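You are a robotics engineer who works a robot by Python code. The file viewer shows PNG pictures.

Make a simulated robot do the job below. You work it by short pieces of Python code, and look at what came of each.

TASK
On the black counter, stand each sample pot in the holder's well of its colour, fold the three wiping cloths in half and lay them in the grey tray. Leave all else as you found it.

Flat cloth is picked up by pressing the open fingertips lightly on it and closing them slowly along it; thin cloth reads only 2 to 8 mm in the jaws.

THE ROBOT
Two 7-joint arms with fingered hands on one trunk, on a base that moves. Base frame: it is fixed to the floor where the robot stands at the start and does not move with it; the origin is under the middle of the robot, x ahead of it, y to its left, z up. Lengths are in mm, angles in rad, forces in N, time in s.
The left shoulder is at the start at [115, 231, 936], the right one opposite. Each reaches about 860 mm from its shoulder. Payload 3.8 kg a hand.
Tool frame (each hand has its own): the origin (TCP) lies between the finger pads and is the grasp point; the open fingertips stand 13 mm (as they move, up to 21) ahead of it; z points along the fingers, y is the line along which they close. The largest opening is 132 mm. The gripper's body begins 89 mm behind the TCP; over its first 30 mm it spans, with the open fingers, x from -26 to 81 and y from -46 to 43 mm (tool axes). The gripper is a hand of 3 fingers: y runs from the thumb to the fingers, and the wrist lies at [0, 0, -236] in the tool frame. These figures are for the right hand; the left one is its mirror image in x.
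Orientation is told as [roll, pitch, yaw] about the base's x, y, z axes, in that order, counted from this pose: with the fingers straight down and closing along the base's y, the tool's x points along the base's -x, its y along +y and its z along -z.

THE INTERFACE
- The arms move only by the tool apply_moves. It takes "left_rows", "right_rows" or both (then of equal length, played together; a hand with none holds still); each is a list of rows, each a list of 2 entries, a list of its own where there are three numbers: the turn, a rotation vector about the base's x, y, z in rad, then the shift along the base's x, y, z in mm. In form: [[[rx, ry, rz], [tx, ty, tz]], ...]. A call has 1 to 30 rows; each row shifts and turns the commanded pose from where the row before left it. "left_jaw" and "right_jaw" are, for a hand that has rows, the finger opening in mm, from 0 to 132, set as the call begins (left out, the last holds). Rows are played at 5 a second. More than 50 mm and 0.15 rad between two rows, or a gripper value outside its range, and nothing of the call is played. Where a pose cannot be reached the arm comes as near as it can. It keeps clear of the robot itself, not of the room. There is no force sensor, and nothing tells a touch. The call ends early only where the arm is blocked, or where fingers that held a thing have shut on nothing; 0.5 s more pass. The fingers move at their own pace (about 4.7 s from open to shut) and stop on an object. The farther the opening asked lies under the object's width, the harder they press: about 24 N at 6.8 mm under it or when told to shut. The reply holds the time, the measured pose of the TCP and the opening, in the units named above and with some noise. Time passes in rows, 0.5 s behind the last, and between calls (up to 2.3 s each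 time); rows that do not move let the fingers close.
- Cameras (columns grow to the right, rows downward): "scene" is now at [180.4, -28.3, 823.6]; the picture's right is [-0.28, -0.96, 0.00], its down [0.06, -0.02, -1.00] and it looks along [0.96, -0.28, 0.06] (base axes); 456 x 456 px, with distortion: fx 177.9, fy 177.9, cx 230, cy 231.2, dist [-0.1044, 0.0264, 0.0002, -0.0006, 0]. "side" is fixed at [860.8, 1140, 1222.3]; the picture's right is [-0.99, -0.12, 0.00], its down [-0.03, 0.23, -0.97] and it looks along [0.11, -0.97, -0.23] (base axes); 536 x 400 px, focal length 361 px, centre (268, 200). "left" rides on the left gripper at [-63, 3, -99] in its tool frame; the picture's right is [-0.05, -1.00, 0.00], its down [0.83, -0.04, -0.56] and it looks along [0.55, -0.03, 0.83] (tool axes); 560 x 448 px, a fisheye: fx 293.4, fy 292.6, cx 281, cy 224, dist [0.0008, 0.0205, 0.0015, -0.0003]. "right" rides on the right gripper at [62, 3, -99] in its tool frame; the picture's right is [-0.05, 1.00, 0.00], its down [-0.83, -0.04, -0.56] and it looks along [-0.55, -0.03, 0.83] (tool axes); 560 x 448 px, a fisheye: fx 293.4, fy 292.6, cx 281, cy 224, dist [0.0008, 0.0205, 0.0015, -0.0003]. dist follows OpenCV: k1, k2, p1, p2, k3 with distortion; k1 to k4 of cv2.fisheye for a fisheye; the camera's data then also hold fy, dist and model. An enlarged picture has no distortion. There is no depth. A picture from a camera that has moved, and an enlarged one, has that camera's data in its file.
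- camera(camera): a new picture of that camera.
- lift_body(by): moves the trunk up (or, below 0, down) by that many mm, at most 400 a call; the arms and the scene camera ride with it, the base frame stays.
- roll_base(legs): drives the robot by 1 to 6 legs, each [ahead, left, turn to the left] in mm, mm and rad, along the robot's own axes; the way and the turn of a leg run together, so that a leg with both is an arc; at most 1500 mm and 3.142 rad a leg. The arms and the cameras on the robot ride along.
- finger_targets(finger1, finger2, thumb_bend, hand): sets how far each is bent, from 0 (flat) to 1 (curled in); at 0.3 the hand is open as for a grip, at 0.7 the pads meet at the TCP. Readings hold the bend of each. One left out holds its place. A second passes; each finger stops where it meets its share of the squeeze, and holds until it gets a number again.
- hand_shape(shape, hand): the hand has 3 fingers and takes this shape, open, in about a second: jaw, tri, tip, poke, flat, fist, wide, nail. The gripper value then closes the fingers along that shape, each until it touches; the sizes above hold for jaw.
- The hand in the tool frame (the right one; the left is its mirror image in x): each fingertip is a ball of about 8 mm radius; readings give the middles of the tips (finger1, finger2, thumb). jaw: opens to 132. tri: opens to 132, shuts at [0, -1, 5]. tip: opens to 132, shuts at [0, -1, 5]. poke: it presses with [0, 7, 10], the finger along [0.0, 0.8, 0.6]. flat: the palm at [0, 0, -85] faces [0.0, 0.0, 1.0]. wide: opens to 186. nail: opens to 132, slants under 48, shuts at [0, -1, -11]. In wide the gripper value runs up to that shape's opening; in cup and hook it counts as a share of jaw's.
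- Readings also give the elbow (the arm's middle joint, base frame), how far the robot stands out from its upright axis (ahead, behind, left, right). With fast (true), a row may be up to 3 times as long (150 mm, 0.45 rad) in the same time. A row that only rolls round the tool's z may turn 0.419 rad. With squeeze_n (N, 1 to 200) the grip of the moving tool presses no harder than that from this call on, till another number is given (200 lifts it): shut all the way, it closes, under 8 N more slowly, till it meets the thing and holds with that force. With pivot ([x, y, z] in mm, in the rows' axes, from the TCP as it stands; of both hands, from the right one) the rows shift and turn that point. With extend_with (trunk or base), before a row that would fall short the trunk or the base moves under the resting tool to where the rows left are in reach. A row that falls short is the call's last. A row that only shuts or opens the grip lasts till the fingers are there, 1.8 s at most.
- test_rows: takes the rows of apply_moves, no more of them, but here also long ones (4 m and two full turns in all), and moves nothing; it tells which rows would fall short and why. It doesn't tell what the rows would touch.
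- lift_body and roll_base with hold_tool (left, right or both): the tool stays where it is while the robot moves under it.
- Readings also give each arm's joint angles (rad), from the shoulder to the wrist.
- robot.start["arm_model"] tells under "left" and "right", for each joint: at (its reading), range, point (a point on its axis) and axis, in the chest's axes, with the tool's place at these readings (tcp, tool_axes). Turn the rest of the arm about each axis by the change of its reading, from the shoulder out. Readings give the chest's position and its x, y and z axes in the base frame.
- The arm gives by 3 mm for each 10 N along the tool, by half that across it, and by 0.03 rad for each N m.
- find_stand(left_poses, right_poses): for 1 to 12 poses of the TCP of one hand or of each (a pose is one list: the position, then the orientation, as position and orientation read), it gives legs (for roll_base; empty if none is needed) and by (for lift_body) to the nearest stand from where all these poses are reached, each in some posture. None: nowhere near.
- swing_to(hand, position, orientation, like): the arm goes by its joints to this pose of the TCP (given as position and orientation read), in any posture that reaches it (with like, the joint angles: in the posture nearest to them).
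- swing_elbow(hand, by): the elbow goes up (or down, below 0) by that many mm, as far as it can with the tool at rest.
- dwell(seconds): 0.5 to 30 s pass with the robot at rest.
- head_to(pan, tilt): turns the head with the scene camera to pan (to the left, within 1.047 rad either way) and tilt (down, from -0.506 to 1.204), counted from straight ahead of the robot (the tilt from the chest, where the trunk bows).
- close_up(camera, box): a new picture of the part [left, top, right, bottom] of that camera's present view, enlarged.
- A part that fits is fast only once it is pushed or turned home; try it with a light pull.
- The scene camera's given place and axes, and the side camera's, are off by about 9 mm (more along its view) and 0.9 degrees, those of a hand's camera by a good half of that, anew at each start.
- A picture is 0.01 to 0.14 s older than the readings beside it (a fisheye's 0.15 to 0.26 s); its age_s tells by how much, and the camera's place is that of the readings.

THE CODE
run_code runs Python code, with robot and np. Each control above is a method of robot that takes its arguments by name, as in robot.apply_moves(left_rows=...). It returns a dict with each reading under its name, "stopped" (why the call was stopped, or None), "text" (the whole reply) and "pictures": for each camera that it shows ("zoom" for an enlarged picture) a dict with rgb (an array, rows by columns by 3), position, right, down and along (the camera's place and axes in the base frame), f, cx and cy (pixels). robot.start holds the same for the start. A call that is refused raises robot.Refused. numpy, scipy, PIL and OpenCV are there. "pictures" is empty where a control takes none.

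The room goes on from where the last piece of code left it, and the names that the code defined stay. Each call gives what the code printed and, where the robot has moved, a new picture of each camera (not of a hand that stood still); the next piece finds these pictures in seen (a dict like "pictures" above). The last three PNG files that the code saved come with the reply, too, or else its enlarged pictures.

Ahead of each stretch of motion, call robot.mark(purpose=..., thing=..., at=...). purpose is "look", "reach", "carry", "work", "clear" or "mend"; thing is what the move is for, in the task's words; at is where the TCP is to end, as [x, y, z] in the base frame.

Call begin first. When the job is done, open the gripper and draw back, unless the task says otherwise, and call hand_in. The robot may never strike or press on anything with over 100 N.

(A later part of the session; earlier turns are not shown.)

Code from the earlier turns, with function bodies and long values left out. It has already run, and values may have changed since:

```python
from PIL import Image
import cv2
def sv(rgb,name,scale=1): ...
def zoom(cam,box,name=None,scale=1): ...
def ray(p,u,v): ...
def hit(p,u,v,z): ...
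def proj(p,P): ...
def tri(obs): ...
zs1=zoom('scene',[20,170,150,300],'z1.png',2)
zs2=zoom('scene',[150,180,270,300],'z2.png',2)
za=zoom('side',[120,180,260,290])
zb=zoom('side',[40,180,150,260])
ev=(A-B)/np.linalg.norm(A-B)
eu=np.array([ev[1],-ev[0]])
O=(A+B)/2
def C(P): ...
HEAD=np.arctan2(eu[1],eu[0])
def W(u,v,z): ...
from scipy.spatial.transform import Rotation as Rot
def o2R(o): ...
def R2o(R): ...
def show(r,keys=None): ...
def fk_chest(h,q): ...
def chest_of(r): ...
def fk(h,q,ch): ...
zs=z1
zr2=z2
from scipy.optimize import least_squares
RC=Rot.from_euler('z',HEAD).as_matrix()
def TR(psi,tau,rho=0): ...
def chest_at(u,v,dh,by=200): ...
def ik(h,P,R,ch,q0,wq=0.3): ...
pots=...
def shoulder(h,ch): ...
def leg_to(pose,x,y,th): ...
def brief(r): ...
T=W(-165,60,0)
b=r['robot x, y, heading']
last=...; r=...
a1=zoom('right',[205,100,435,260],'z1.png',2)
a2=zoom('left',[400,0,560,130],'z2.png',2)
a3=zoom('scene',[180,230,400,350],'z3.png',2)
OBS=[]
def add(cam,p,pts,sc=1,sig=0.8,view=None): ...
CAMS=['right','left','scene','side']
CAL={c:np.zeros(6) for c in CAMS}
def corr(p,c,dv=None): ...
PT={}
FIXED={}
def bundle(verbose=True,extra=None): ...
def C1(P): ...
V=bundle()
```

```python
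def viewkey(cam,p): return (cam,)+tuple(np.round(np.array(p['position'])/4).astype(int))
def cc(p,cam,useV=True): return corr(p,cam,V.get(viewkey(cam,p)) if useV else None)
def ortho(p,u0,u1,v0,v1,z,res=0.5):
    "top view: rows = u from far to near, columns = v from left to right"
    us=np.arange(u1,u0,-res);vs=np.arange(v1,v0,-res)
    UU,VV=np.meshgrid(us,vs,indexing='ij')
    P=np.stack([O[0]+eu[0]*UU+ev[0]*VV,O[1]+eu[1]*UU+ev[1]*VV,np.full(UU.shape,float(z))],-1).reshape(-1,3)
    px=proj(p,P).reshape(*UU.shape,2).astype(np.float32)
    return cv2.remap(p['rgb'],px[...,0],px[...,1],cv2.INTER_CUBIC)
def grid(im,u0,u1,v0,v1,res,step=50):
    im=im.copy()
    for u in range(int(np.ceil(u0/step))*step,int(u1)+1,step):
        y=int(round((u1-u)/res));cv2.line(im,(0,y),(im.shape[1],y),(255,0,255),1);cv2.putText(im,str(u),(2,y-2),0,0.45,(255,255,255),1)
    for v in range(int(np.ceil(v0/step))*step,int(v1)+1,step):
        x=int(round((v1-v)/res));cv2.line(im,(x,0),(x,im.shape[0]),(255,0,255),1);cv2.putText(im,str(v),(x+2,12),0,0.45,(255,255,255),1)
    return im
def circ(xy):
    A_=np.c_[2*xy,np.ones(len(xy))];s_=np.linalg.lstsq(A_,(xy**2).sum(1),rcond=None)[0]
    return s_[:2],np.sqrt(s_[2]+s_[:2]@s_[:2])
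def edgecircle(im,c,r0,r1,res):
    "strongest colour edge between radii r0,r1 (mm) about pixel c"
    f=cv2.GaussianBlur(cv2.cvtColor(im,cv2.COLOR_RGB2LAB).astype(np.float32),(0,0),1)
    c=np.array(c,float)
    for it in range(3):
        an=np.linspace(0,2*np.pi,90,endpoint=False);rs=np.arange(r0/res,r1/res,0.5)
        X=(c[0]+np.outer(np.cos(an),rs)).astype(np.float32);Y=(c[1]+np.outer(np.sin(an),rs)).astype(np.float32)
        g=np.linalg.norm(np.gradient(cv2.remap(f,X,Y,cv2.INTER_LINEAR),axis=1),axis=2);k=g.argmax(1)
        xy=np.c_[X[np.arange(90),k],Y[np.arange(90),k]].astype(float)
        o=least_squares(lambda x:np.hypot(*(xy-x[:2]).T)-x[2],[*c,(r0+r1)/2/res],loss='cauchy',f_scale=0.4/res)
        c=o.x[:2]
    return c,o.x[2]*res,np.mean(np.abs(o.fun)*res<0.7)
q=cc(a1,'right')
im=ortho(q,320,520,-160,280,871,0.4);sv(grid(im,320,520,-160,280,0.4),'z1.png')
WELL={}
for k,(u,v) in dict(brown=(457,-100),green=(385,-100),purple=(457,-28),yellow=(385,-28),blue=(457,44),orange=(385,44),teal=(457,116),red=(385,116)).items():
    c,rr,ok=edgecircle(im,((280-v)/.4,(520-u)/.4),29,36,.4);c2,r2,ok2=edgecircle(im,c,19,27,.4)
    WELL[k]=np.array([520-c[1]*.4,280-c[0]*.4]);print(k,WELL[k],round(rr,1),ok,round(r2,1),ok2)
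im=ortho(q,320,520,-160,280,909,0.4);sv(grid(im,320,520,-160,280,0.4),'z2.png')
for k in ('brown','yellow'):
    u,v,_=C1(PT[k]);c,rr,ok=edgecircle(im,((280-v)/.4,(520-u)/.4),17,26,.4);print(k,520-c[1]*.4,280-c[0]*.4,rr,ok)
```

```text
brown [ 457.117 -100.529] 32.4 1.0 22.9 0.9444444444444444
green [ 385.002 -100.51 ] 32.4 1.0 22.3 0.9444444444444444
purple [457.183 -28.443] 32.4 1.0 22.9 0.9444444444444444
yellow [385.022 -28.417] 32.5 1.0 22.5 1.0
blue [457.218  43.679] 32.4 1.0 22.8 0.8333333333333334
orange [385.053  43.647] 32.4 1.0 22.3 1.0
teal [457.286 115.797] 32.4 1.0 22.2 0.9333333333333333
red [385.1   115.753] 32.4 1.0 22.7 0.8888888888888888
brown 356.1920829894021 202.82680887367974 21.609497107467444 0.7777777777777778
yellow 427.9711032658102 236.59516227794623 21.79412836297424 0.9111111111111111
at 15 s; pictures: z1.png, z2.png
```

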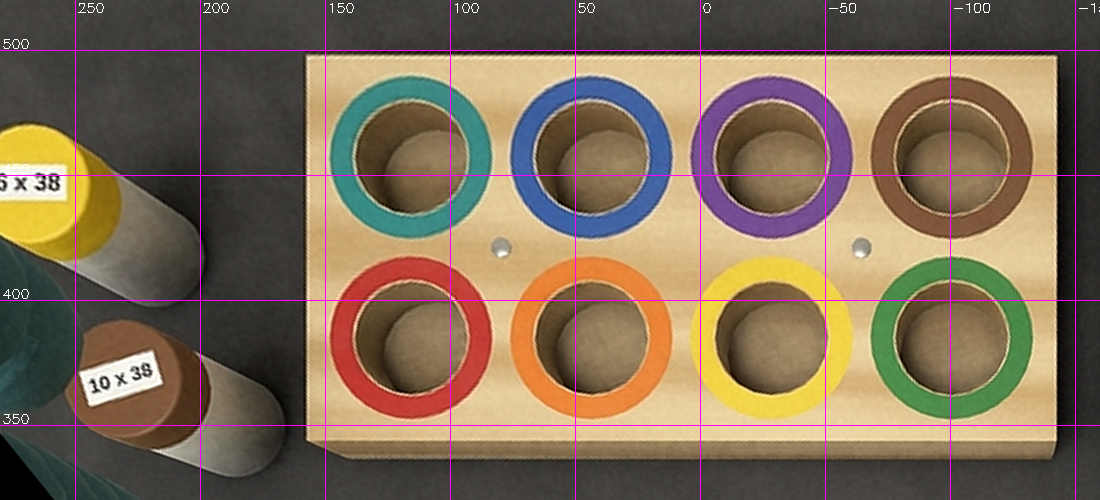

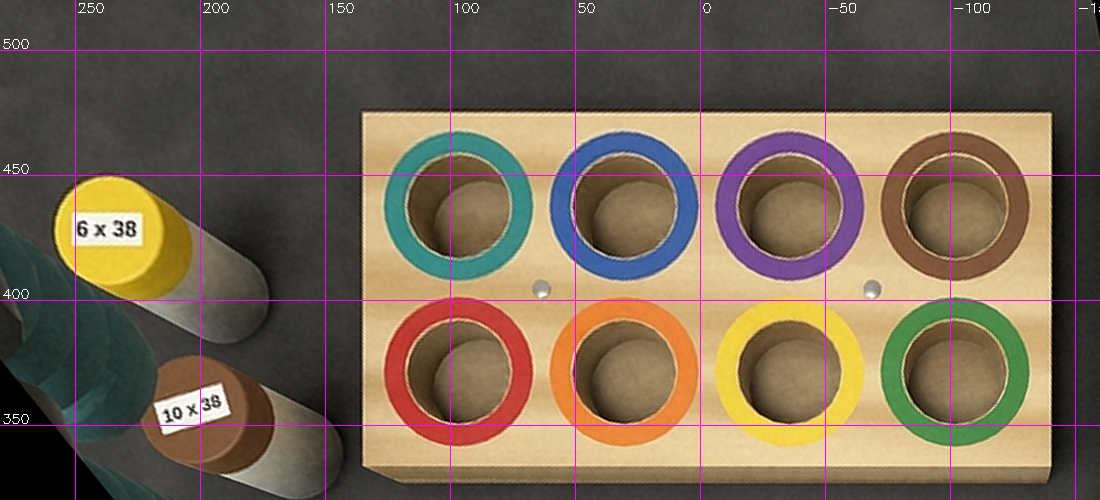

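```python
from scipy.spatial.transform import Slerp
CMD={h:(np.array(last[h+'_position'],float),o2R(last[h+'_orientation'])) for h in ('left','right')}
def sync(r,hs=('left','right')):
    for h in hs: CMD[h]=(np.array(r[h+'_position'],float),o2R(r[h+'_orientation']))
def dense(P0,R0_,wps,blend=40):
    "wps: (P,R,speed mm/row); returns dense samples with rounded corners"
    Ps=[np.array(P0,float)]+[np.array(w[0],float) for w in wps];Rs=[R0_]+[w[1] for w in wps]
    T=[0.];
    for i,w in enumerate(wps):
        ang=np.linalg.norm(Rot.from_matrix(Rs[i+1]@Rs[i].T).as_rotvec())
        T.append(T[-1]+max(np.linalg.norm(Ps[i+1]-Ps[i])/w[2],ang/0.135,1e-3))
    return np.array(T),np.array(Ps),Rs
def sample(T,Ps,Rs,n=None,sm=1.0):
    "poses per row, smoothed by a moving window of +-sm rows (rounds corners, eases the ends)"
    sl=Slerp(T,Rot.from_matrix(np.array(Rs)))
    n=n or int(np.ceil(T[-1]+2*sm-1e-6)); out=[]
    for t in np.linspace(-sm,T[-1]+sm,n+1)[1:]:
        ts=np.clip(t+np.linspace(-sm,sm,9),0,T[-1])
        out.append((np.array([np.interp(ts,T,Ps[:,k]).mean() for k in range(3)]),sl(ts).mean().as_matrix()))
    return out
def torows(P,R,poses):
    rows=[]
    for p,r_ in poses:
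        rows.append([[float(x) for x in Rot.from_matrix(r_@R.T).as_rotvec()],[float(x) for x in p-P]]);P,R=p,r_
    return rows
def plan(h,wps,n=None,sm=1.0):
    poses=sample(*dense(*CMD[h],wps),n=n,sm=sm);return poses,torows(*CMD[h],poses)
def simulate(h,poses,r=None,every=3):
    r=r or last;q=np.array(r[h+'_joint angles']);ch=chest_of(r)
    for i,(p,R) in enumerate(poses):
        q,e=ik(h,p,R,ch,q)
        if i%every==0 or i==len(poses)-1: print(i,C(p),np.round(q,2),round(e,1),C(fk(h,q,ch)[2][3]))
    return q
def test(**rows):
    t=robot.test_rows(**{h+'_rows':v for h,v in rows.items()});print(t['text']);return t
POT={k:C1(PT[k])[:2] for k in pots};POT['brown']=np.array([356.5,203.2]);POT['yellow']=np.array([428.3,237.2])
def tcp_for(uv,z,R,ahead=10): return W(uv[0],uv[1],z)-ahead*R[:,2]
Rg=TR(0.55,0.5,np.pi)
for sgn in (1,-1):
    Rm=TR(0.47,0.25,sgn*np.pi/2)
    pre=tcp_for(POT['brown'],895,Rg)-60*Rg[:,2]+[0,0,10]
    poses,rows=plan('right',[((CMD['right'][0]+pre)/2,Rm,45),(pre,Rg,45)])
    print(sgn,len(rows));simulate('right',poses);test(right=rows[:30])
```

```text
1 25
0 [ 274.  -94. 1230.] [ 0.38  2.39  0.55  1.62  2.46 -1.89 -0.98] 0.0 [ 100. -308. 1349.]
3 [ 281.  -60. 1199.] [ 0.39  2.41  0.48  1.73  2.48 -1.7  -0.6 ] 0.0 [  97. -303. 1354.]
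6 [ 288.  -23. 1164.] [ 0.38  2.48  0.41  1.85  2.5  -1.46 -0.19] 0.0 [  91. -288. 1366.]
9 [ 295.   14. 1129.] [ 0.3   2.55  0.44  1.94  2.46 -1.25  0.28] 0.0 [  96. -266. 1376.]
12 [ 302.   51. 1094.] [ 0.1   2.55  0.65  1.99  2.29 -1.15  0.86] 0.0 [ 127. -248. 1367.]
15 [ 309.   87. 1059.] [-0.12  2.55  0.82  2.02  2.13 -1.04  1.4 ] 0.0 [ 158. -233. 1350.]
18 [ 316.  124. 1024.] [-0.45  2.55  1.12  2.03  1.83 -1.04  2.01] 0.0 [ 201. -218. 1313.]
21 [323. 161. 989.] [-0.94  2.55  1.57  2.06  1.46 -1.16  2.56] 13.9 [ 244. -216. 1239.]
24 [328. 186. 966.] [-1.02  2.55  1.57  2.09  1.32 -1.08  2.87] 33.7 [ 249. -218. 1224.]
right hand would fall short: row 21, 22, 23, 24, 25 (row 21: joint 2 at its end (1 is at the shoulder); short by 4.0 mm and 0.017 rad; another posture of the arm reaches the last pose; with extend_with the robot looks for a place from which the rows are in reach)
right fingertips at the last pose, as now bent (base frame): [[1178.0, 212.0, 968.0], [1169.0, 193.0, 957.0], [1038.0, 265.0, 963.0]]
-1 27
0 [ 274.  -94. 1230.] [ 0.37  2.38  0.57  1.62  2.45 -1.9  -1.04] 0.0 [ 101. -307. 1349.]
3 [ 280.  -63. 1201.] [ 0.29  2.39  0.65  1.73  2.4  -1.78 -1.31] 0.0 [ 110. -300. 1348.]
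6 [ 286.  -29. 1169.] [ 0.19  2.4   0.73  1.83  2.34 -1.63 -1.61] 0.0 [ 121. -291. 1348.]
9 [ 293.    5. 1137.] [ 0.09  2.42  0.8   1.91  2.27 -1.47 -1.91] 0.0 [ 133. -280. 1346.]
12 [ 300.   39. 1105.] [-0.03  2.45  0.85  1.97  2.2  -1.31 -2.22] 0.0 [ 147. -266. 1344.]
15 [ 306.   73. 1073.] [-0.14  2.53  0.9   2.01  2.09 -1.18 -2.49] 0.0 [ 160. -237. 1347.]
18 [ 313.  107. 1041.] [-0.47  2.55  1.21  2.02  1.83 -1.22 -2.68] 0.0 [ 202. -217. 1312.]
21 [ 319.  141. 1009.] [-0.87  2.55  1.57  2.06  1.53 -1.28 -2.95] 11.0 [ 239. -214. 1252.]
24 [326. 174. 977.] [-0.81  2.55  1.35  2.22  1.21 -1.03 -2.98] 44.1 [ 236. -214. 1258.]
26 [328. 186. 966.] [-0.78  2.55  1.25  2.25  1.07 -0.93 -2.98] 56.4 [ 235. -215. 1260.]
right hand would fall short: row 21, 22, 23, 24, 25, 26 (row 21: joint 2 at its end (1 is at the shoulder); short by 6.0 mm and 0.035 rad; another posture of the arm reaches the last pose; with extend_with the robot looks for a place from which the rows are in reach)
right fingertips at the last pose, as now bent (base frame): [[1178.0, 212.0, 968.0], [1169.0, 193.0, 956.0], [1039.0, 265.0, 963.0]]
at 15 s; pictures: scene, side
```

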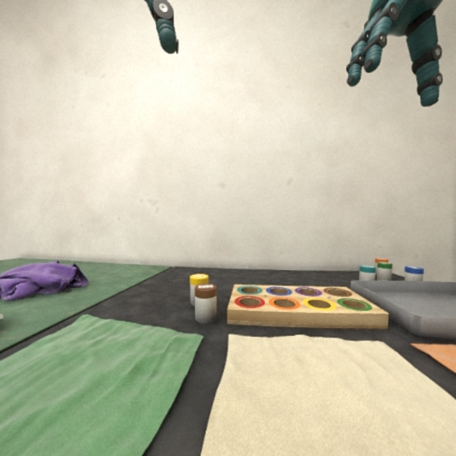

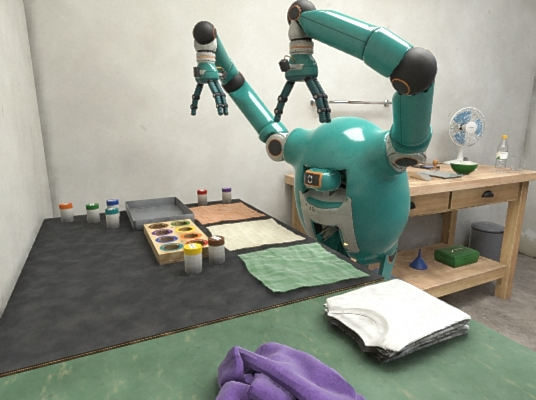

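```python
ch=chest_of(last);shR=shoulder('right',ch);print(C(shR))
def azim(h,uv,ch):
    sh=C1(shoulder(h,ch));return np.arctan2(uv[1]-sh[1],uv[0]-sh[0])
TAU=dict(brown=0.5,purple=0.3,blue=0.7,teal=0.6,green=0.8,yellow=0.5,orange=1.1,red=0.3)
for q0 in ([1.8,0.6,-1.0,1.3,-0.8,1.3,0],[1.8,0.6,-1.0,1.3,2.3,-1.3,0]):
  for k in TAU:
    for nm,uv in (('pot',POT[k]),('well',WELL[k])):
        psi=azim('right',uv,ch);R=TR(psi,TAU[k],np.pi)
        best=None
        for q7 in (-2.5,0,2.5):
            q,e=ik('right',tcp_for(uv,895,R),R,ch,np.array(q0[:6]+[q7]))
            if best is None or e<best[1]-0.5: best=(q,e)
        q,e=best
        print(k,nm,round(psi,2),np.round(q,2),round(e,1),C(fk('right',q,ch)[2][3]))
  print()
```

```text
[ -23. -118. 1143.]
brown pot 0.7 [ 1.63  0.99 -1.13  2.05 -2.07  1.39 -0.44] 0.0 [ 305. -170. 1100.]
brown well 0.04 [ 1.33  1.72 -1.05  2.12 -1.97  1.17 -0.29] 0.0 [ 197. -361. 1172.]
purple pot -1.21 [ 0.42  2.55 -1.61  2.49 -2.84  0.37  1.4 ] 69.0 [  70. -320. 1354.]
purple well 0.18 [ 1.52  1.48 -1.1   1.91 -1.75  1.34 -0.52] 0.0 [ 249. -307. 1149.]
blue pot -0.44 [ 1.28  1.87 -1.35  1.49 -1.93  0.73 -0.41] 0.0 [ 160. -384. 1193.]
blue well 0.33 [ 1.26  1.35 -0.89  2.16 -2.33  1.3  -0.31] 0.0 [ 253. -301. 1091.]
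teal pot -0.23 [ 1.32  1.72 -1.17  1.58 -1.91  0.94 -0.52] 0.0 [ 195. -363. 1170.]
teal well 0.45 [ 1.48  1.19 -1.04  1.98 -2.18  1.3  -0.44] 0.0 [ 286. -241. 1097.]
green pot -0.35 [ 1.1   1.66 -1.    1.29 -2.08  0.75 -0.51] 0.0 [ 199. -364. 1141.]
green well 0.04 [ 0.35  1.29  0.    2.49 -2.53  1.57 -0.31] 9.7 [ 141. -391. 1012.]
yellow pot 0.67 [ 1.71  0.9  -1.19  1.72 -2.02  1.29 -0.6 ] 0.0 [ 309. -134. 1109.]
yellow well 0.22 [ 1.21  1.59 -0.84  2.35 -2.04  1.35 -0.22] 0.0 [ 217. -347. 1139.]
orange pot -0.37 [ 0.97  1.26 -0.43  0.77 -2.57  0.55 -0.72] 0.0 [ 234. -315. 1038.]
orange well 0.38 [ 0.39  0.21 -0.    2.49 -0.03 -1.4   1.8 ] 2.2 [  23. -171.  792.]
red pot -0.94 [ 1.12  2.55 -1.57  2.19 -1.52  0.79 -0.19] 30.6 [ -12. -378. 1316.]
red well 0.52 [ 1.61  1.15 -1.08  1.98 -1.83  1.46 -0.5 ] 0.0 [ 295. -218. 1118.]

brown pot 0.7 [ 1.62  0.99 -1.12  2.05  1.06 -1.39  2.7 ] 0.0 [ 305. -169. 1099.]
brown well 0.04 [ 1.28  1.71 -0.99  2.12  1.17 -1.19  2.84] 0.0 [ 197. -362. 1168.]
purple pot -1.21 [-0.36  2.55 -1.57  2.43 -1.37 -0.92 -0.13] 54.1 [ 175. -275. 1313.]
purple well 0.18 [ 1.48  1.47 -1.05  1.9   1.38 -1.36  2.62] 0.0 [ 249. -308. 1144.]
blue pot -0.44 [ 1.32  1.87 -1.38  1.49  1.21 -0.73  2.73] 0.0 [ 160. -384. 1193.]
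blue well 0.33 [ 2.32  1.36 -2.22  2.16  0.8  -0.86 -2.98] 0.0 [ 256. -249. 1252.]
teal pot -0.23 [ 0.98  1.66 -0.72  1.56  1.17 -1.04  2.57] 0.0 [ 192. -370. 1141.]
teal well 0.45 [ 2.57  0.98 -2.54  1.97  1.06 -0.51 -2.98] 0.0 [ 252. -134. 1316.]
green pot -0.35 [ 1.18  1.67 -1.11  1.3   1.08 -0.73  2.65] 0.0 [ 200. -362. 1147.]
green well 0.04 [ 0.36  1.28  0.    2.49  0.6  -1.58  2.83] 9.7 [ 140. -390. 1009.]
yellow pot 0.67 [ 2.06  0.94 -1.69  1.72  1.31 -0.98  2.67] 0.1 [ 302. -120. 1198.]
yellow well 0.22 [ 1.08  1.53 -0.67  2.34  1.09 -1.41  2.89] 0.0 [ 217. -348. 1117.]
orange pot -0.37 [ 1.62  1.39 -2.02  0.78  0.75 -0.26 -2.98] 0.0 [ 261. -291. 1130.]
orange well 0.38 [ 0.39  0.21 -0.    2.49 -0.03 -1.4   1.8 ] 2.2 [  24. -172.  792.]
red pot -0.94 [ 1.12  2.55 -1.57  2.19  1.62 -0.79  2.95] 30.5 [ -12. -378. 1316.]
red well 0.52 [ 1.62  1.16 -1.11  1.98  1.32 -1.45  2.64] 0.0 [ 295. -218. 1122.]
at 15 s; pictures: none, as the robot has not moved
```

```python
Rg=TR(0.9,0.3,np.pi)
g=tcp_for(POT['brown'],896,Rg,12)
pre=g-95*Rg[:,2]
qn,e=ik('right',pre,Rg,ch,np.array([1.7,1.0,-1.3,1.9,1.1,-1.4,2.4]));print(qn,e,C(pre),C(fk('right',qn,ch)[2][3]))
q0=np.array(last['right_joint angles'])
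for t in np.linspace(0,1,11):
    p,R,pts,_=fk('right',q0+(qn-q0)*t,ch);print(round(t,1),C(p),np.round(R[:,2],2),'wrist',C(pts[5]),'elb',C(pts[3]),'dev',round(np.linalg.norm(np.cross(p-CMD['right'][0],pre-CMD['right'][0]))/np.linalg.norm(pre-CMD['right'][0])))
q=qn
for nm,uv,psi,tau,z in [('brown',POT['brown'],0.9,0.3,896),('bw',WELL['brown'],0.6,0.3,940),('teal',POT['teal'],0,0.5,896),('tw',WELL['teal'],0.7,0.5,902),('blue',POT['blue'],-0.1,0.5,896),('bw',WELL['blue'],0.7,0.5,902),('green',POT['green'],-0.1,0.7,896),('gw',WELL['green'],0.9,0.7,902),('orange',POT['orange'],-0.3,1.1,892),('ow',WELL['orange'],1.0,1.1,902),('purple',POT['purple'],-0.3,0,896),('pw',WELL['purple'],0.7,0,902),('red',POT['red'],-0.2,0,896),('rw',WELL['red'],0.8,0,902)]:
    R=TR(psi,tau,np.pi);P=tcp_for(uv,z,R,12)
    p0,Ra,_,_=fk('right',q,ch)
    for p_,R_ in sample(*dense(p0,Ra,[(P,R,45)])): q,e=ik('right',p_,R_,ch,q)
    print(nm,np.round(q,2),round(e,1),C(fk('right',q,ch)[2][3]))
```

```text
[ 1.859  1.063 -1.079  1.925  1.545 -1.522  2.361] 0.0002586868369111479 [337. 178. 998.] [ 303. -170. 1170.]
0.0 [ 274.  -97. 1233.] [-0.01 -0.   -1.  ] wrist [ 275.  -98. 1470.] elb [ 100. -308. 1349.] dev 0
0.1 [ 300. -133. 1213.] [-0.02  0.09 -1.  ] wrist [ 293. -153. 1449.] elb [ 103. -343. 1318.] dev 48
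0.2 [ 324. -154. 1183.] [-0.05  0.15 -0.99] wrist [ 314. -191. 1416.] elb [ 113. -367. 1282.] dev 91
0.3 [ 347. -157. 1147.] [-0.08  0.2  -0.98] wrist [ 336. -208. 1377.] elb [ 131. -380. 1245.] dev 127
0.4 [ 368. -141. 1109.] [-0.11  0.24 -0.97] wrist [ 359. -202. 1337.] elb [ 156. -381. 1210.] dev 150
0.5 [ 383. -107. 1074.] [-0.14  0.25 -0.96] wrist [ 377. -175. 1301.] elb [ 185. -369. 1180.] dev 157
0.6 [ 392.  -59. 1046.] [-0.15  0.26 -0.96] wrist [ 387. -128. 1272.] elb [ 216. -345. 1158.] dev 149
0.7 [ 392.   -1. 1025.] [-0.14  0.26 -0.96] wrist [ 386.  -69. 1251.] elb [ 246. -311. 1145.] dev 125
0.8 [ 382.   62. 1011.] [-0.11  0.26 -0.96] wrist [ 369.   -3. 1238.] elb [ 273. -269. 1144.] dev 90
0.9 [ 363.  123. 1003.] [-0.05  0.27 -0.96] wrist [ 338.   64. 1231.] elb [ 292. -221. 1152.] dev 47
1.0 [337. 178. 998.] [ 0.03  0.29 -0.96] wrist [ 293.  124. 1224.] elb [ 303. -170. 1170.] dev 0
brown [ 1.73  0.97 -1.18  1.86  1.37 -1.39  2.35] 0.0 [ 308. -153. 1124.]
bw [ 1.51  1.75 -1.09  1.87  1.69 -1.22  1.91] 0.0 [ 192. -360. 1191.]
teal [ 1.36  1.73 -1.19  1.46  1.53 -0.91  2.15] 0.0 [ 194. -363. 1173.]
tw [ 1.61  1.27 -1.16  1.89  1.25 -1.15  2.34] 0.0 [ 283. -248. 1133.]
blue [ 1.28  1.84 -1.29  1.22  1.86 -0.8   1.8 ] 0.0 [ 168. -380. 1186.]
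bw [ 1.54  1.48 -1.15  1.98  1.33 -1.05  2.23] 0.0 [ 249. -306. 1151.]
green [ 1.28  1.7  -1.24  1.16  1.6  -0.63  2.  ] 0.0 [ 199. -362. 1158.]
gw [ 1.27  2.13 -1.32  2.26  1.8  -0.33  1.45] 0.0 [  95. -400. 1243.]
orange [ 1.29  1.44 -1.38  0.79  0.81 -0.29  2.84] 0.0 [ 242. -318. 1101.]
ow [ 0.43  1.66 -0.43  2.3   0.32 -0.28  2.72] 0.0 [ 155. -399. 1120.]
purple [-1.13  0.8   1.31  2.19  1.65 -1.52  1.92] 0.0 [-198. -425. 1157.]
pw [-1.04  2.51  1.29  1.37  1.95 -1.32  1.74] 0.0 [ 248. -233. 1213.]
red [-1.13  1.18  1.27  1.94  1.71 -1.43  1.93] 0.0 [ -83. -456. 1183.]
rw [-1.13  2.55  1.55  1.7   1.78 -1.22  2.08] 43.9 [ 255. -222. 1201.]
at 15 s; pictures: none, as the robot has not moved
```

```python
robot.mark(purpose='reach',thing='brown sample pot',at=[float(x) for x in g])
r=robot.swing_to(hand='right',position=[float(x) for x in pre],orientation=[float(x) for x in R2o(Rg)],like=[float(x) for x in qn])
brief(r);last=r;print(r['right_fingertips'],r['chest position'])
CMD['right']=(pre.copy(),Rg.copy())
```

```text
t 19.6 stopped None
left [ 145.  271. 1218.] [ 905.5  202.3 1217.7] [-0.007, -0.004, 0.981] w 131.9 q [2.403, 0.908, -1.014, 1.642, -0.951, 2.009, -0.065] elb [   6.  496. 1310.]
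right [336. 179. 998.] [1116.6  230.2  998. ] [0.002, 0.298, -1.656] w 131.9 q [1.829, 1.049, -1.038, 1.923, 1.529, -1.55, 2.358] elb [ 305. -168. 1163.]
base [748.9, -139.8, 0.978] [-174.   72.] 0.395 out [570.0, 280.0, 400.0, 470.0] travel [-415.0, 66.0]
[[12.9, 73.6, 5.3], [-11.6, 74.3, 4.9], [-0.3, -75.1, 3.9]] [767.0, -118.0, 1118.0]
at 20 s; pictures: scene, right, side
```

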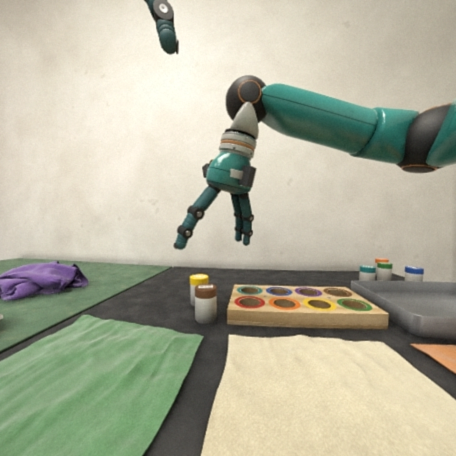

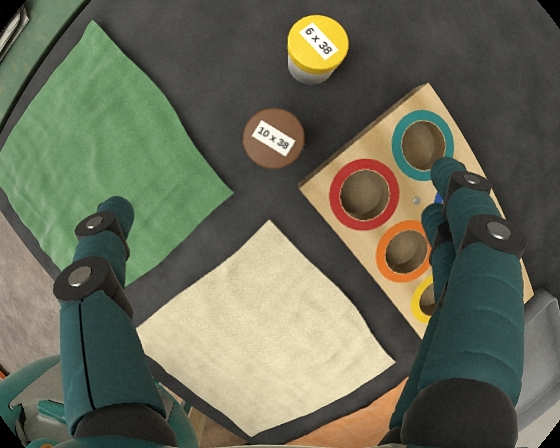

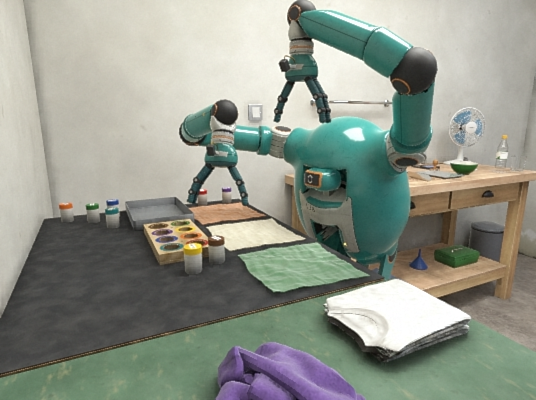

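```python
def tips(r,h):
    R=o2R(r[h+'_orientation']);return np.array(r[h+'_position'])+np.array(r[h+'_fingertips'])@R.T
def overlay(z,cam,name,sc=2,pts=None,balls=None,circles=None,useV=False):
    q=cc(z,cam,useV);im=cv2.resize(z['rgb'],None,fx=sc,fy=sc,interpolation=cv2.INTER_CUBIC)
    def px(P): return ((proj(q,P)+0.5)*sc-0.5)
    for P in (pts if pts is not None else []):
        x=px(P)[0]
        if np.all(np.abs(x)<1e4): cv2.drawMarker(im,(int(round(x[0])),int(round(x[1]))),(255,0,255),cv2.MARKER_CROSS,9,1)
    an=np.linspace(0,2*np.pi,60)
    for P in (balls if balls is not None else []):
        d=P-q['position'];d/=np.linalg.norm(d);a=np.cross(d,[0.3,0.2,1]);a/=np.linalg.norm(a);b=np.cross(d,a)
        cv2.polylines(im,[np.round(px(P+8*(np.outer(np.cos(an),a)+np.outer(np.sin(an),b)))).astype(np.int32)],True,(255,255,0),1)
    for P,rad in (circles or []):
        cv2.polylines(im,[np.round(px(P+rad*np.c_[np.cos(an),np.sin(an),0*an])).astype(np.int32)],True,(255,0,255),1)
    Image.fromarray(im).save(name)
b1=zoom('right',[70,0,480,300]);b2=zoom('scene',[160,200,290,330]);b3=zoom('side',[150,170,270,280])
ci=[(W(*POT[k],909),21.5) for k in ('brown','yellow')]+[(W(*WELL[k],871),22.3) for k in WELL]
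for z,c,n in ((b1,'right','z1.png'),(b2,'scene','z2.png'),(b3,'side','z3.png')): overlay(z,c,n,2,pts=list(PT.values()),balls=tips(last,'right'),circles=ci)
```

```text
at 20 s; pictures: z1.png, z2.png, z3.png
```

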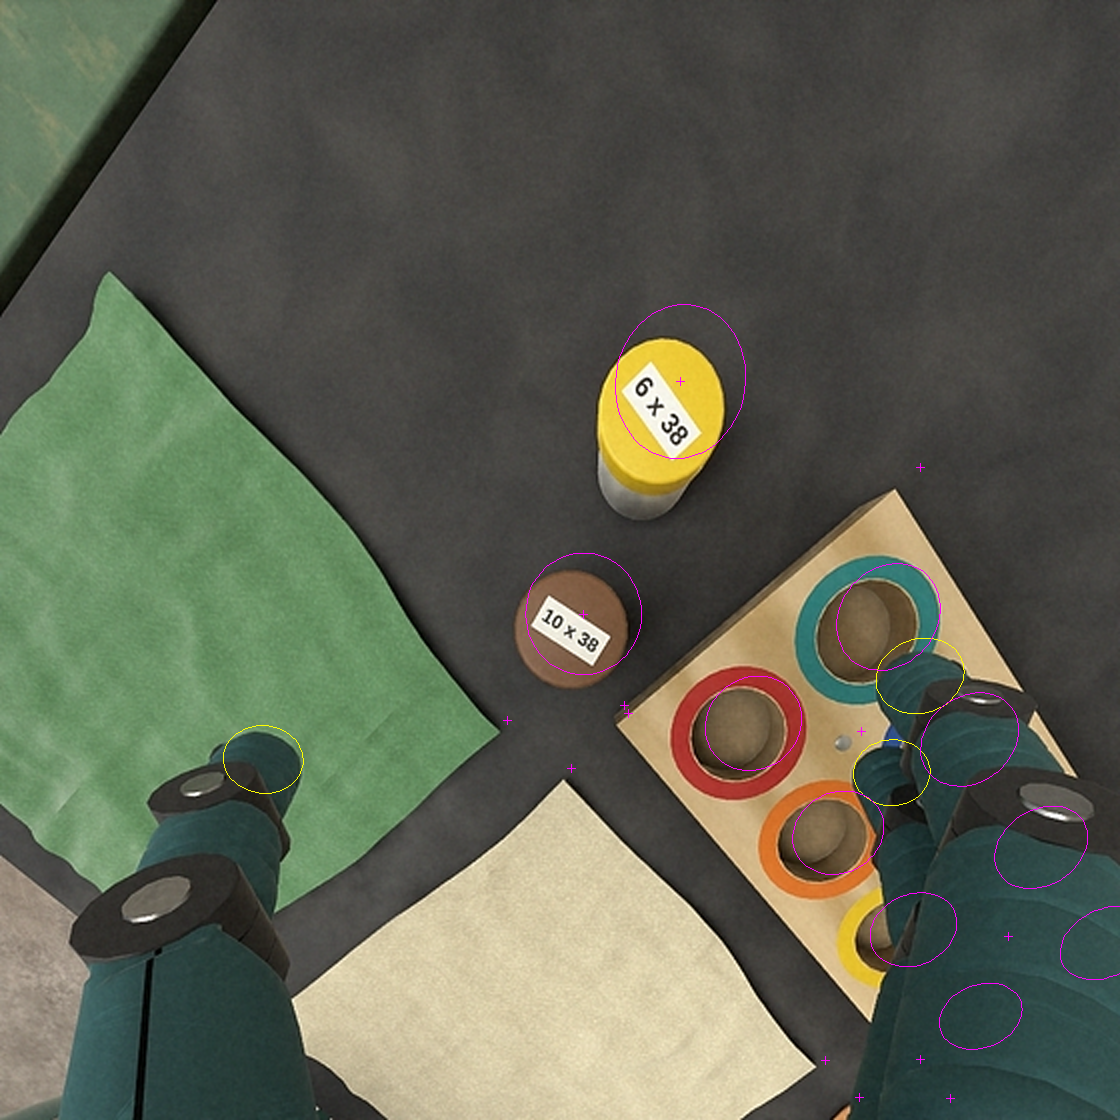

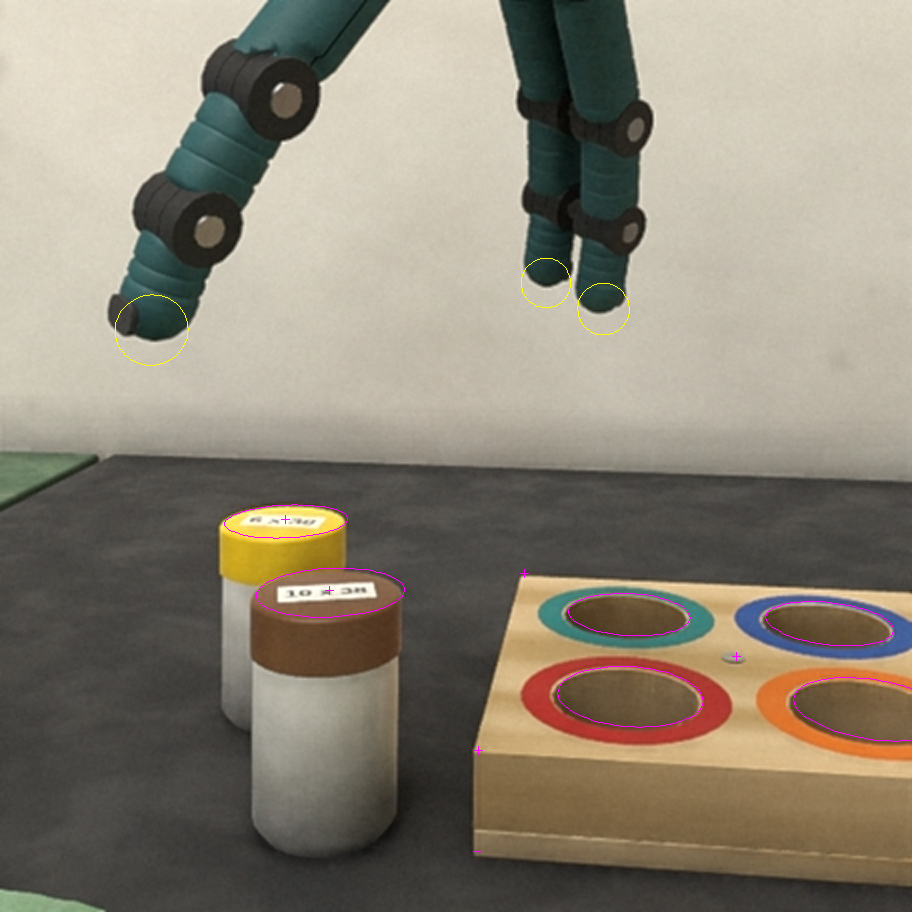

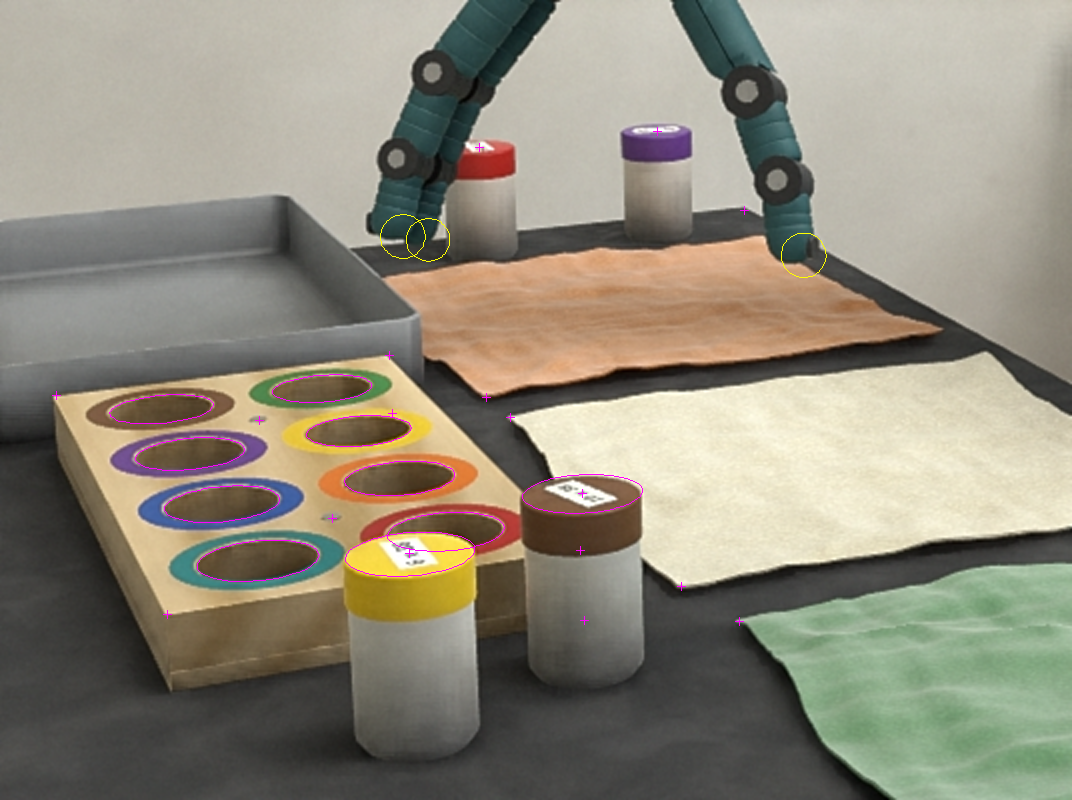

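```python
add('right',b1,dict(brown=(571,630),yellow=(661,410),Hr=(618,720),Ht=(896,489),S2=(843,743),gR=(500,732),wL=(563,779),wR=(816,1067),gL=(109,271)),2,1.0)
add('scene',b2,dict(brown=(326,592),yellow=(283,520),Hr=(474,753),Ht=(521,576),S2=(733,658),Hr0=(475,855)),2,1.0)
add('side',b3,dict(brown=(581,493),yellow=(410,552),Hb=(55,396),Hg=(388,357),Ht=(165,613),S1=(258,420),S2=(331,517),wR=(509,416),wL=(681,588),gR=(739,621),oL=(485,396),purple=(656,129),cR=(747,208)),2,1.0)
HOBS=[]  # (cam, pic, u, v, point in base by told pose, hand view key, own)
def addtips(cam,p,r,h,pts,sc=2,sig=1.5):
    q={k:v for k,v in p.items() if k!='rgb'};T_=tips(r,h)
    hv=viewkey(h,robot.camera(camera=h)['pictures'][h])
    hv=min([o[6] for o in OBS if o[0]==h],key=lambda v:np.linalg.norm(np.array(v[1:])-np.array(hv[1:])))
    for i,(u,v) in pts.items(): HOBS.append((cam,q,(u+.5)/sc-.5,(v+.5)/sc-.5,T_[i],hv,cam==h,sig,viewkey(cam,p)))
addtips('right',b1,last,'right',{2:(262,765),0:(920,686),1:(891,778)},sig=3)
addtips('scene',b2,last,'right',{2:(157,306),1:(603,288),0:(547,262)},sig=2.5)
addtips('side',b3,last,'right',{2:(793,243),0:(394,219)},sig=2.5)
def bundle(verbose=True):
    names=sorted(n for n in {o[4] for o in OBS} if len({o[6] for o in OBS if o[4]==n})>1); views=sorted({o[6] for o in OBS if o[0]!='side'},key=str)
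    for n in names:
        if n not in PT: PT[n]=tri([(corr(o[1],o[0]),o[2],o[3]) for o in OBS if o[4]==n])[0]
    x0=np.r_[np.concatenate([CAL[c] for c in CAMS]),np.concatenate([PT[n] for n in names]),np.concatenate([V.get(v,np.zeros(6)) for v in views])]
    groups={}
    for o in OBS:
        if o[4] in names: groups.setdefault(id(o[1]),[]).append(o)
    def unpack(x):
        cal={c:x[6*i:6*i+6] for i,c in enumerate(CAMS)}
        P={n:x[24+3*i:27+3*i] for i,n in enumerate(names)}
        k=24+3*len(names);V_={v:x[k+6*i:k+6*i+6] for i,v in enumerate(views)}
        return cal,P,V_
    def f(x):
        cal,P,V_=unpack(x);res=[]
        for g in groups.values():
            o=g[0];q=corr(o[1],cal[o[0]],V_.get(o[6]))
            e=proj(q,[P[o[4]] for o in g])-np.array([[o[2],o[3]] for o in g])
            res.append((e/np.array([o[5] for o in g])[:,None]).ravel())
        for cam,p,u,v,T_,hv,own,sig,cv_ in HOBS:
            if own: q=corr(p,cal[cam]);X=T_
            else:
                q=corr(p,cal[cam],V_.get(cv_));d=V_[hv];X=T_+d[:3]+np.cross(d[3:],T_-4*np.array(hv[1:]))
            res.append((proj(q,X)[0]-[u,v])/sig)
        for c in CAMS:
            a,b=(3,0.006) if c in('right','left') else (6,0.011)
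            res.append(cal[c]/np.array([a]*3+[b]*3))
        for v in views: res.append(V_[v]/np.array([2]*3+[0.005]*3))
        return np.concatenate(res)
    o=least_squares(f,x0,loss='soft_l1',f_scale=2,x_scale=np.r_[np.tile([1,1,1,.003,.003,.003],4),np.ones(3*len(names)),np.tile([1,1,1,.003,.003,.003],len(views))],max_nfev=25)
    cal,P,V_=unpack(o.x)
    CAL.update(cal);PT.update(P);V.update(V_)
    if verbose:
        print('rms',np.sqrt(np.mean(o.fun**2)))
        for c in CAMS: print(c,cal[c][:3],cal[c][3:]*1000)
        for n in names: print(n,C1(P[n]),end='; ')
        print()
        for v in views: print(v[0],C(4*np.array(v[1:])),V_[v][:3]@RC,V_[v][3:]@RC*1000)
bundle()
for z,c,n in ((b1,'right','z1.png'),(b2,'scene','z2.png')): overlay(z,c,n,2,pts=list(PT.values()),balls=tips(last,'right'))
```

```text
rms 0.46576844495202724
right [ 0.628  2.782 -0.022] [ 0.087  1.749 -2.098]
left [-2.54   3.207  6.559] [-9.098 -3.394 -4.24 ]
scene [-0.427  2.904 -9.693] [-18.039   5.335  -6.509]
side [-3.382  7.139  2.617] [  2.5   -13.488  -2.214]
Hb [ 494.7 -142.3  866.8]; Hg [ 340.9 -142.5  866.1]; Hg0 [ 341.2 -142.1  837.1]; Hr [342.  158.6 865.9]; Hr0 [341.4 158.3 837.6]; Ht [495.4 158.2 866.9]; S1 [418.7 -64.5 866.4]; S2 [418.8  80.3 866.6]; blue [ 574.  -399.   903.8]; brown [354.6 204.2 905.2]; cR [  18.2 -497.2  834.9]; gR [290.4 192.4 840.9]; green [ 644.7 -360.6  903.5]; oL [ 294.5 -141.1  840. ]; orange [ 732.5 -413.7  903.3]; purple [  98.  -439.9  904.2]; red [ 210.8 -438.7  904.1]; teal [ 584.2 -259.2  904.1]; wL [299.  151.2 841.9]; wR [294.2 -99.9 841.2]; yellow [426.2 238.3 905.4]; 
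left [ 200.  299. 1316.] [-2.662  0.099 -0.981] [1.417 7.001 1.023]
right [ 359.  199. 1112.] [ 1.491 -0.3    2.348] [ 2.879 -6.914 -1.174]
right [ 216. -119. 1332.] [ 0.602  0.27  -0.472] [ 1.184 -2.632  1.577]
right [-664.  174. 1332.] [ 0.205 -0.112  0.454] [-1.641 -1.531  0.173]
scene [  23.  119. 1024.] [-0.079 -0.505 -0.187] [ 1.195  0.89  -0.383]
scene [-588.  478.  824.] [ 0.015  0.282 -0.091] [-0.134  2.637 -0.632]
scene [-571.  467. 1024.] [-0.058  0.604 -0.049] [ 0.135  0.735 -0.178]
at 20 s; pictures: z1.png, z2.png
```

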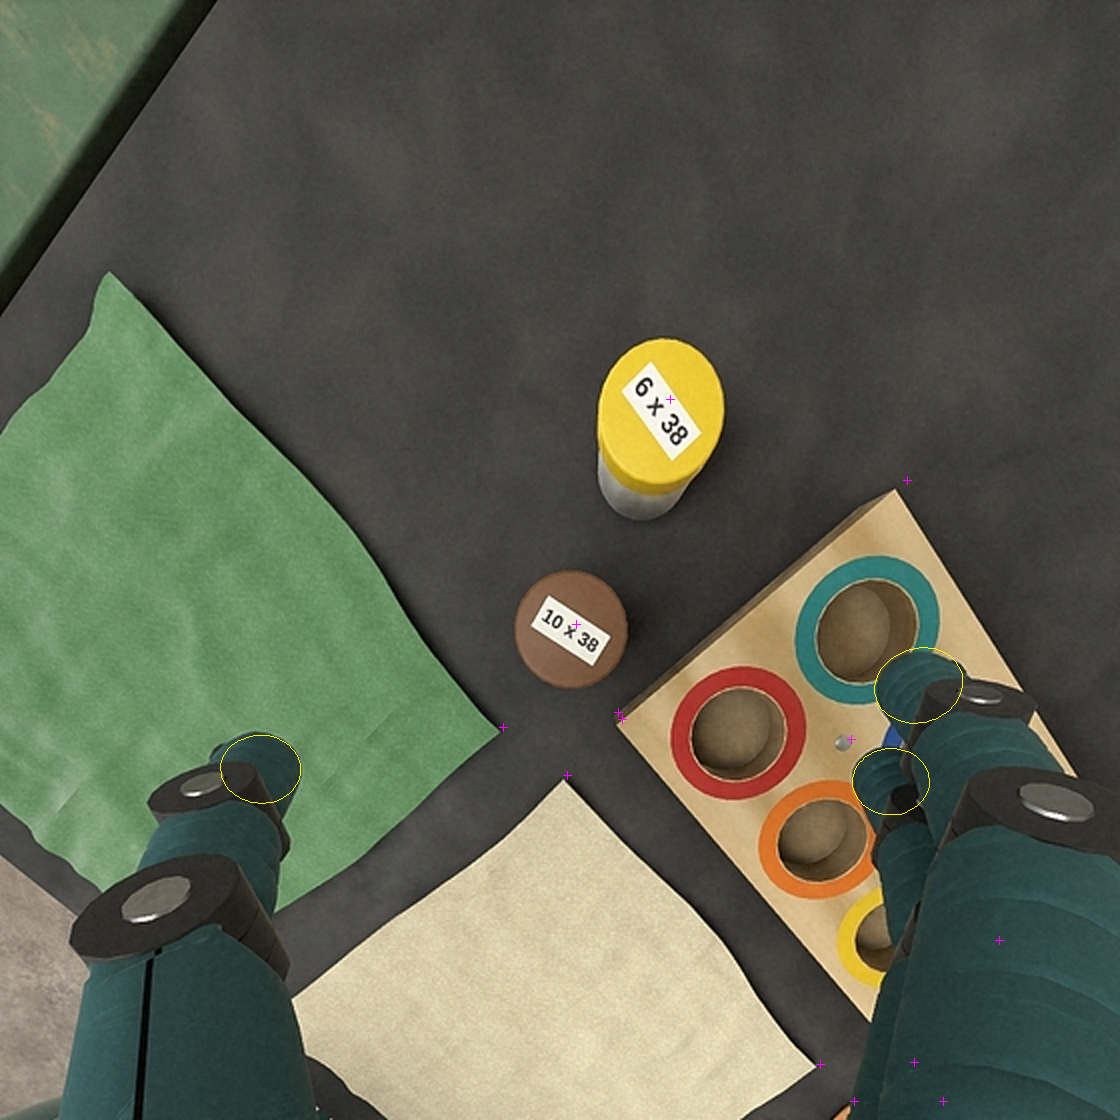

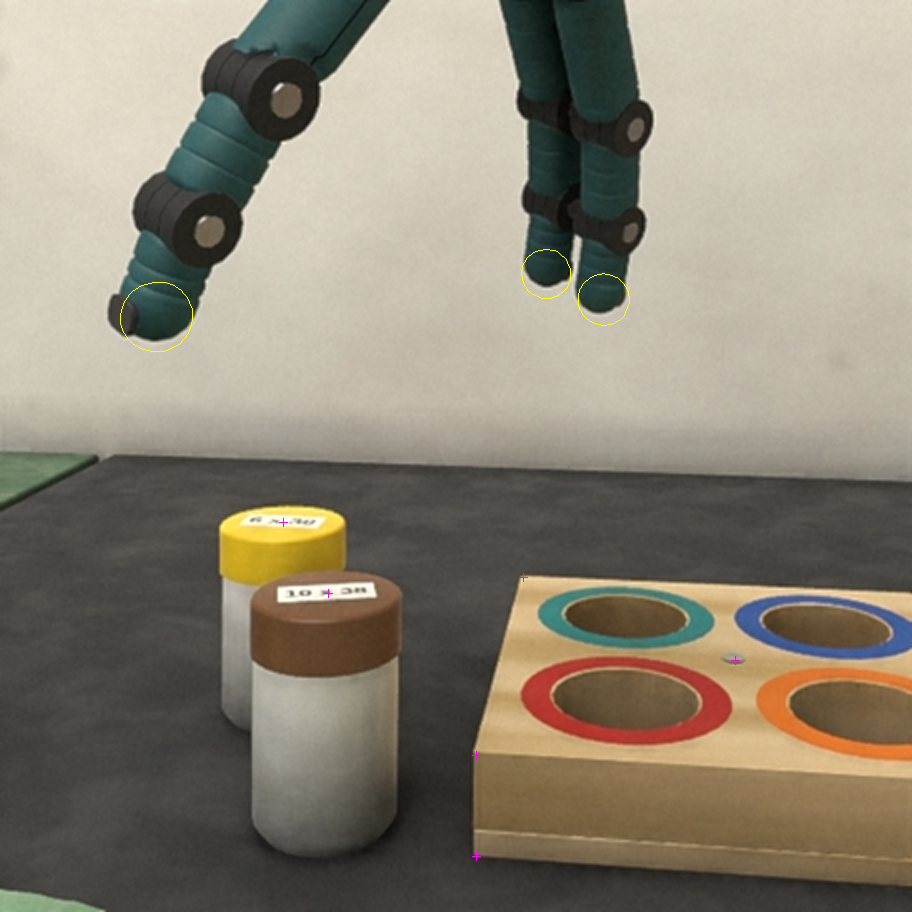

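```python
def go(h,wps,jaw=None,sm=1.0,n=None,quiet=False,**kw):
    global last
    poses,rows=plan(h,wps,n=n,sm=sm)
    for i in range(0,len(rows),30):
        a={h+'_rows':rows[i:i+30]}
        if jaw is not None and i==0: a[h+'_jaw']=jaw
        r=robot.apply_moves(**a,**kw);last=r
        if r['stopped'] or 'short' in r['text']:
            print(r['text']);sync(r,[h]);return r
        CMD[h]=poses[min(i+30,len(rows))-1]
    if not quiet: hb(h)
    return r
def hb(h):
    r=last;print('t',r['time_s'],h,C1(r[h+'_position']),'err',np.round((np.array(r[h+'_position'])-CMD[h][0])@RC,1),np.round(Rot.from_matrix(o2R(r[h+'_orientation'])@CMD[h][1].T).as_rotvec()@RC,3),'w',r[h+'_gripper_width'],'q',r[h+'_joint angles'],'elb',C(r[h+'_elbow']),'tips',r[h+'_fingertips'],'chest',r['chest position'])
def grip(h,jaw,n=1,**kw):
    global last
    last=robot.apply_moves(**{h+'_rows':[[[0,0,0],[0,0,0]]]*n,h+'_jaw':jaw},**kw)
    if last['stopped']: print(last['stopped'])
    hb(h);return last
for k in WELL: WELL[k]=WELL[k]+[-2.4,0.0]
for k in POT: POT[k]=C1(PT[k])[:2]
g=tcp_for(POT['brown']+[-2.3,0],893,Rg,12)
r=go('right',[(g-30*Rg[:,2],Rg,12),(g,Rg,8)],jaw=60)
c1=zoom('right',[150,80,420,330]);c2=zoom('scene',[170,240,260,330]);c3=zoom('side',[175,200,265,280])
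for z,c,n in ((c1,'right','z1.png'),(c2,'scene','z2.png'),(c3,'side','z3.png')): overlay(z,c,n,1.5,pts=list(PT.values()),balls=tips(last,'right'))
```

```text
t 22.4 right [349.7 201.4 904.4] err [-0.4 -0.1 -0.1] [-0.003 -0.     0.003] w 59.7 q [1.696, 0.955, -1.148, 1.866, 1.344, -1.408, 2.353] elb [ 308. -152. 1116.] tips [[12.0, 38.1, 5.0], [-12.5, 36.6, 5.2], [0.1, -39.2, 3.9]] chest [766.9, -118.3, 1118.7]
at 22 s; pictures: scene, right, side, z1.png, z2.png, z3.png
```

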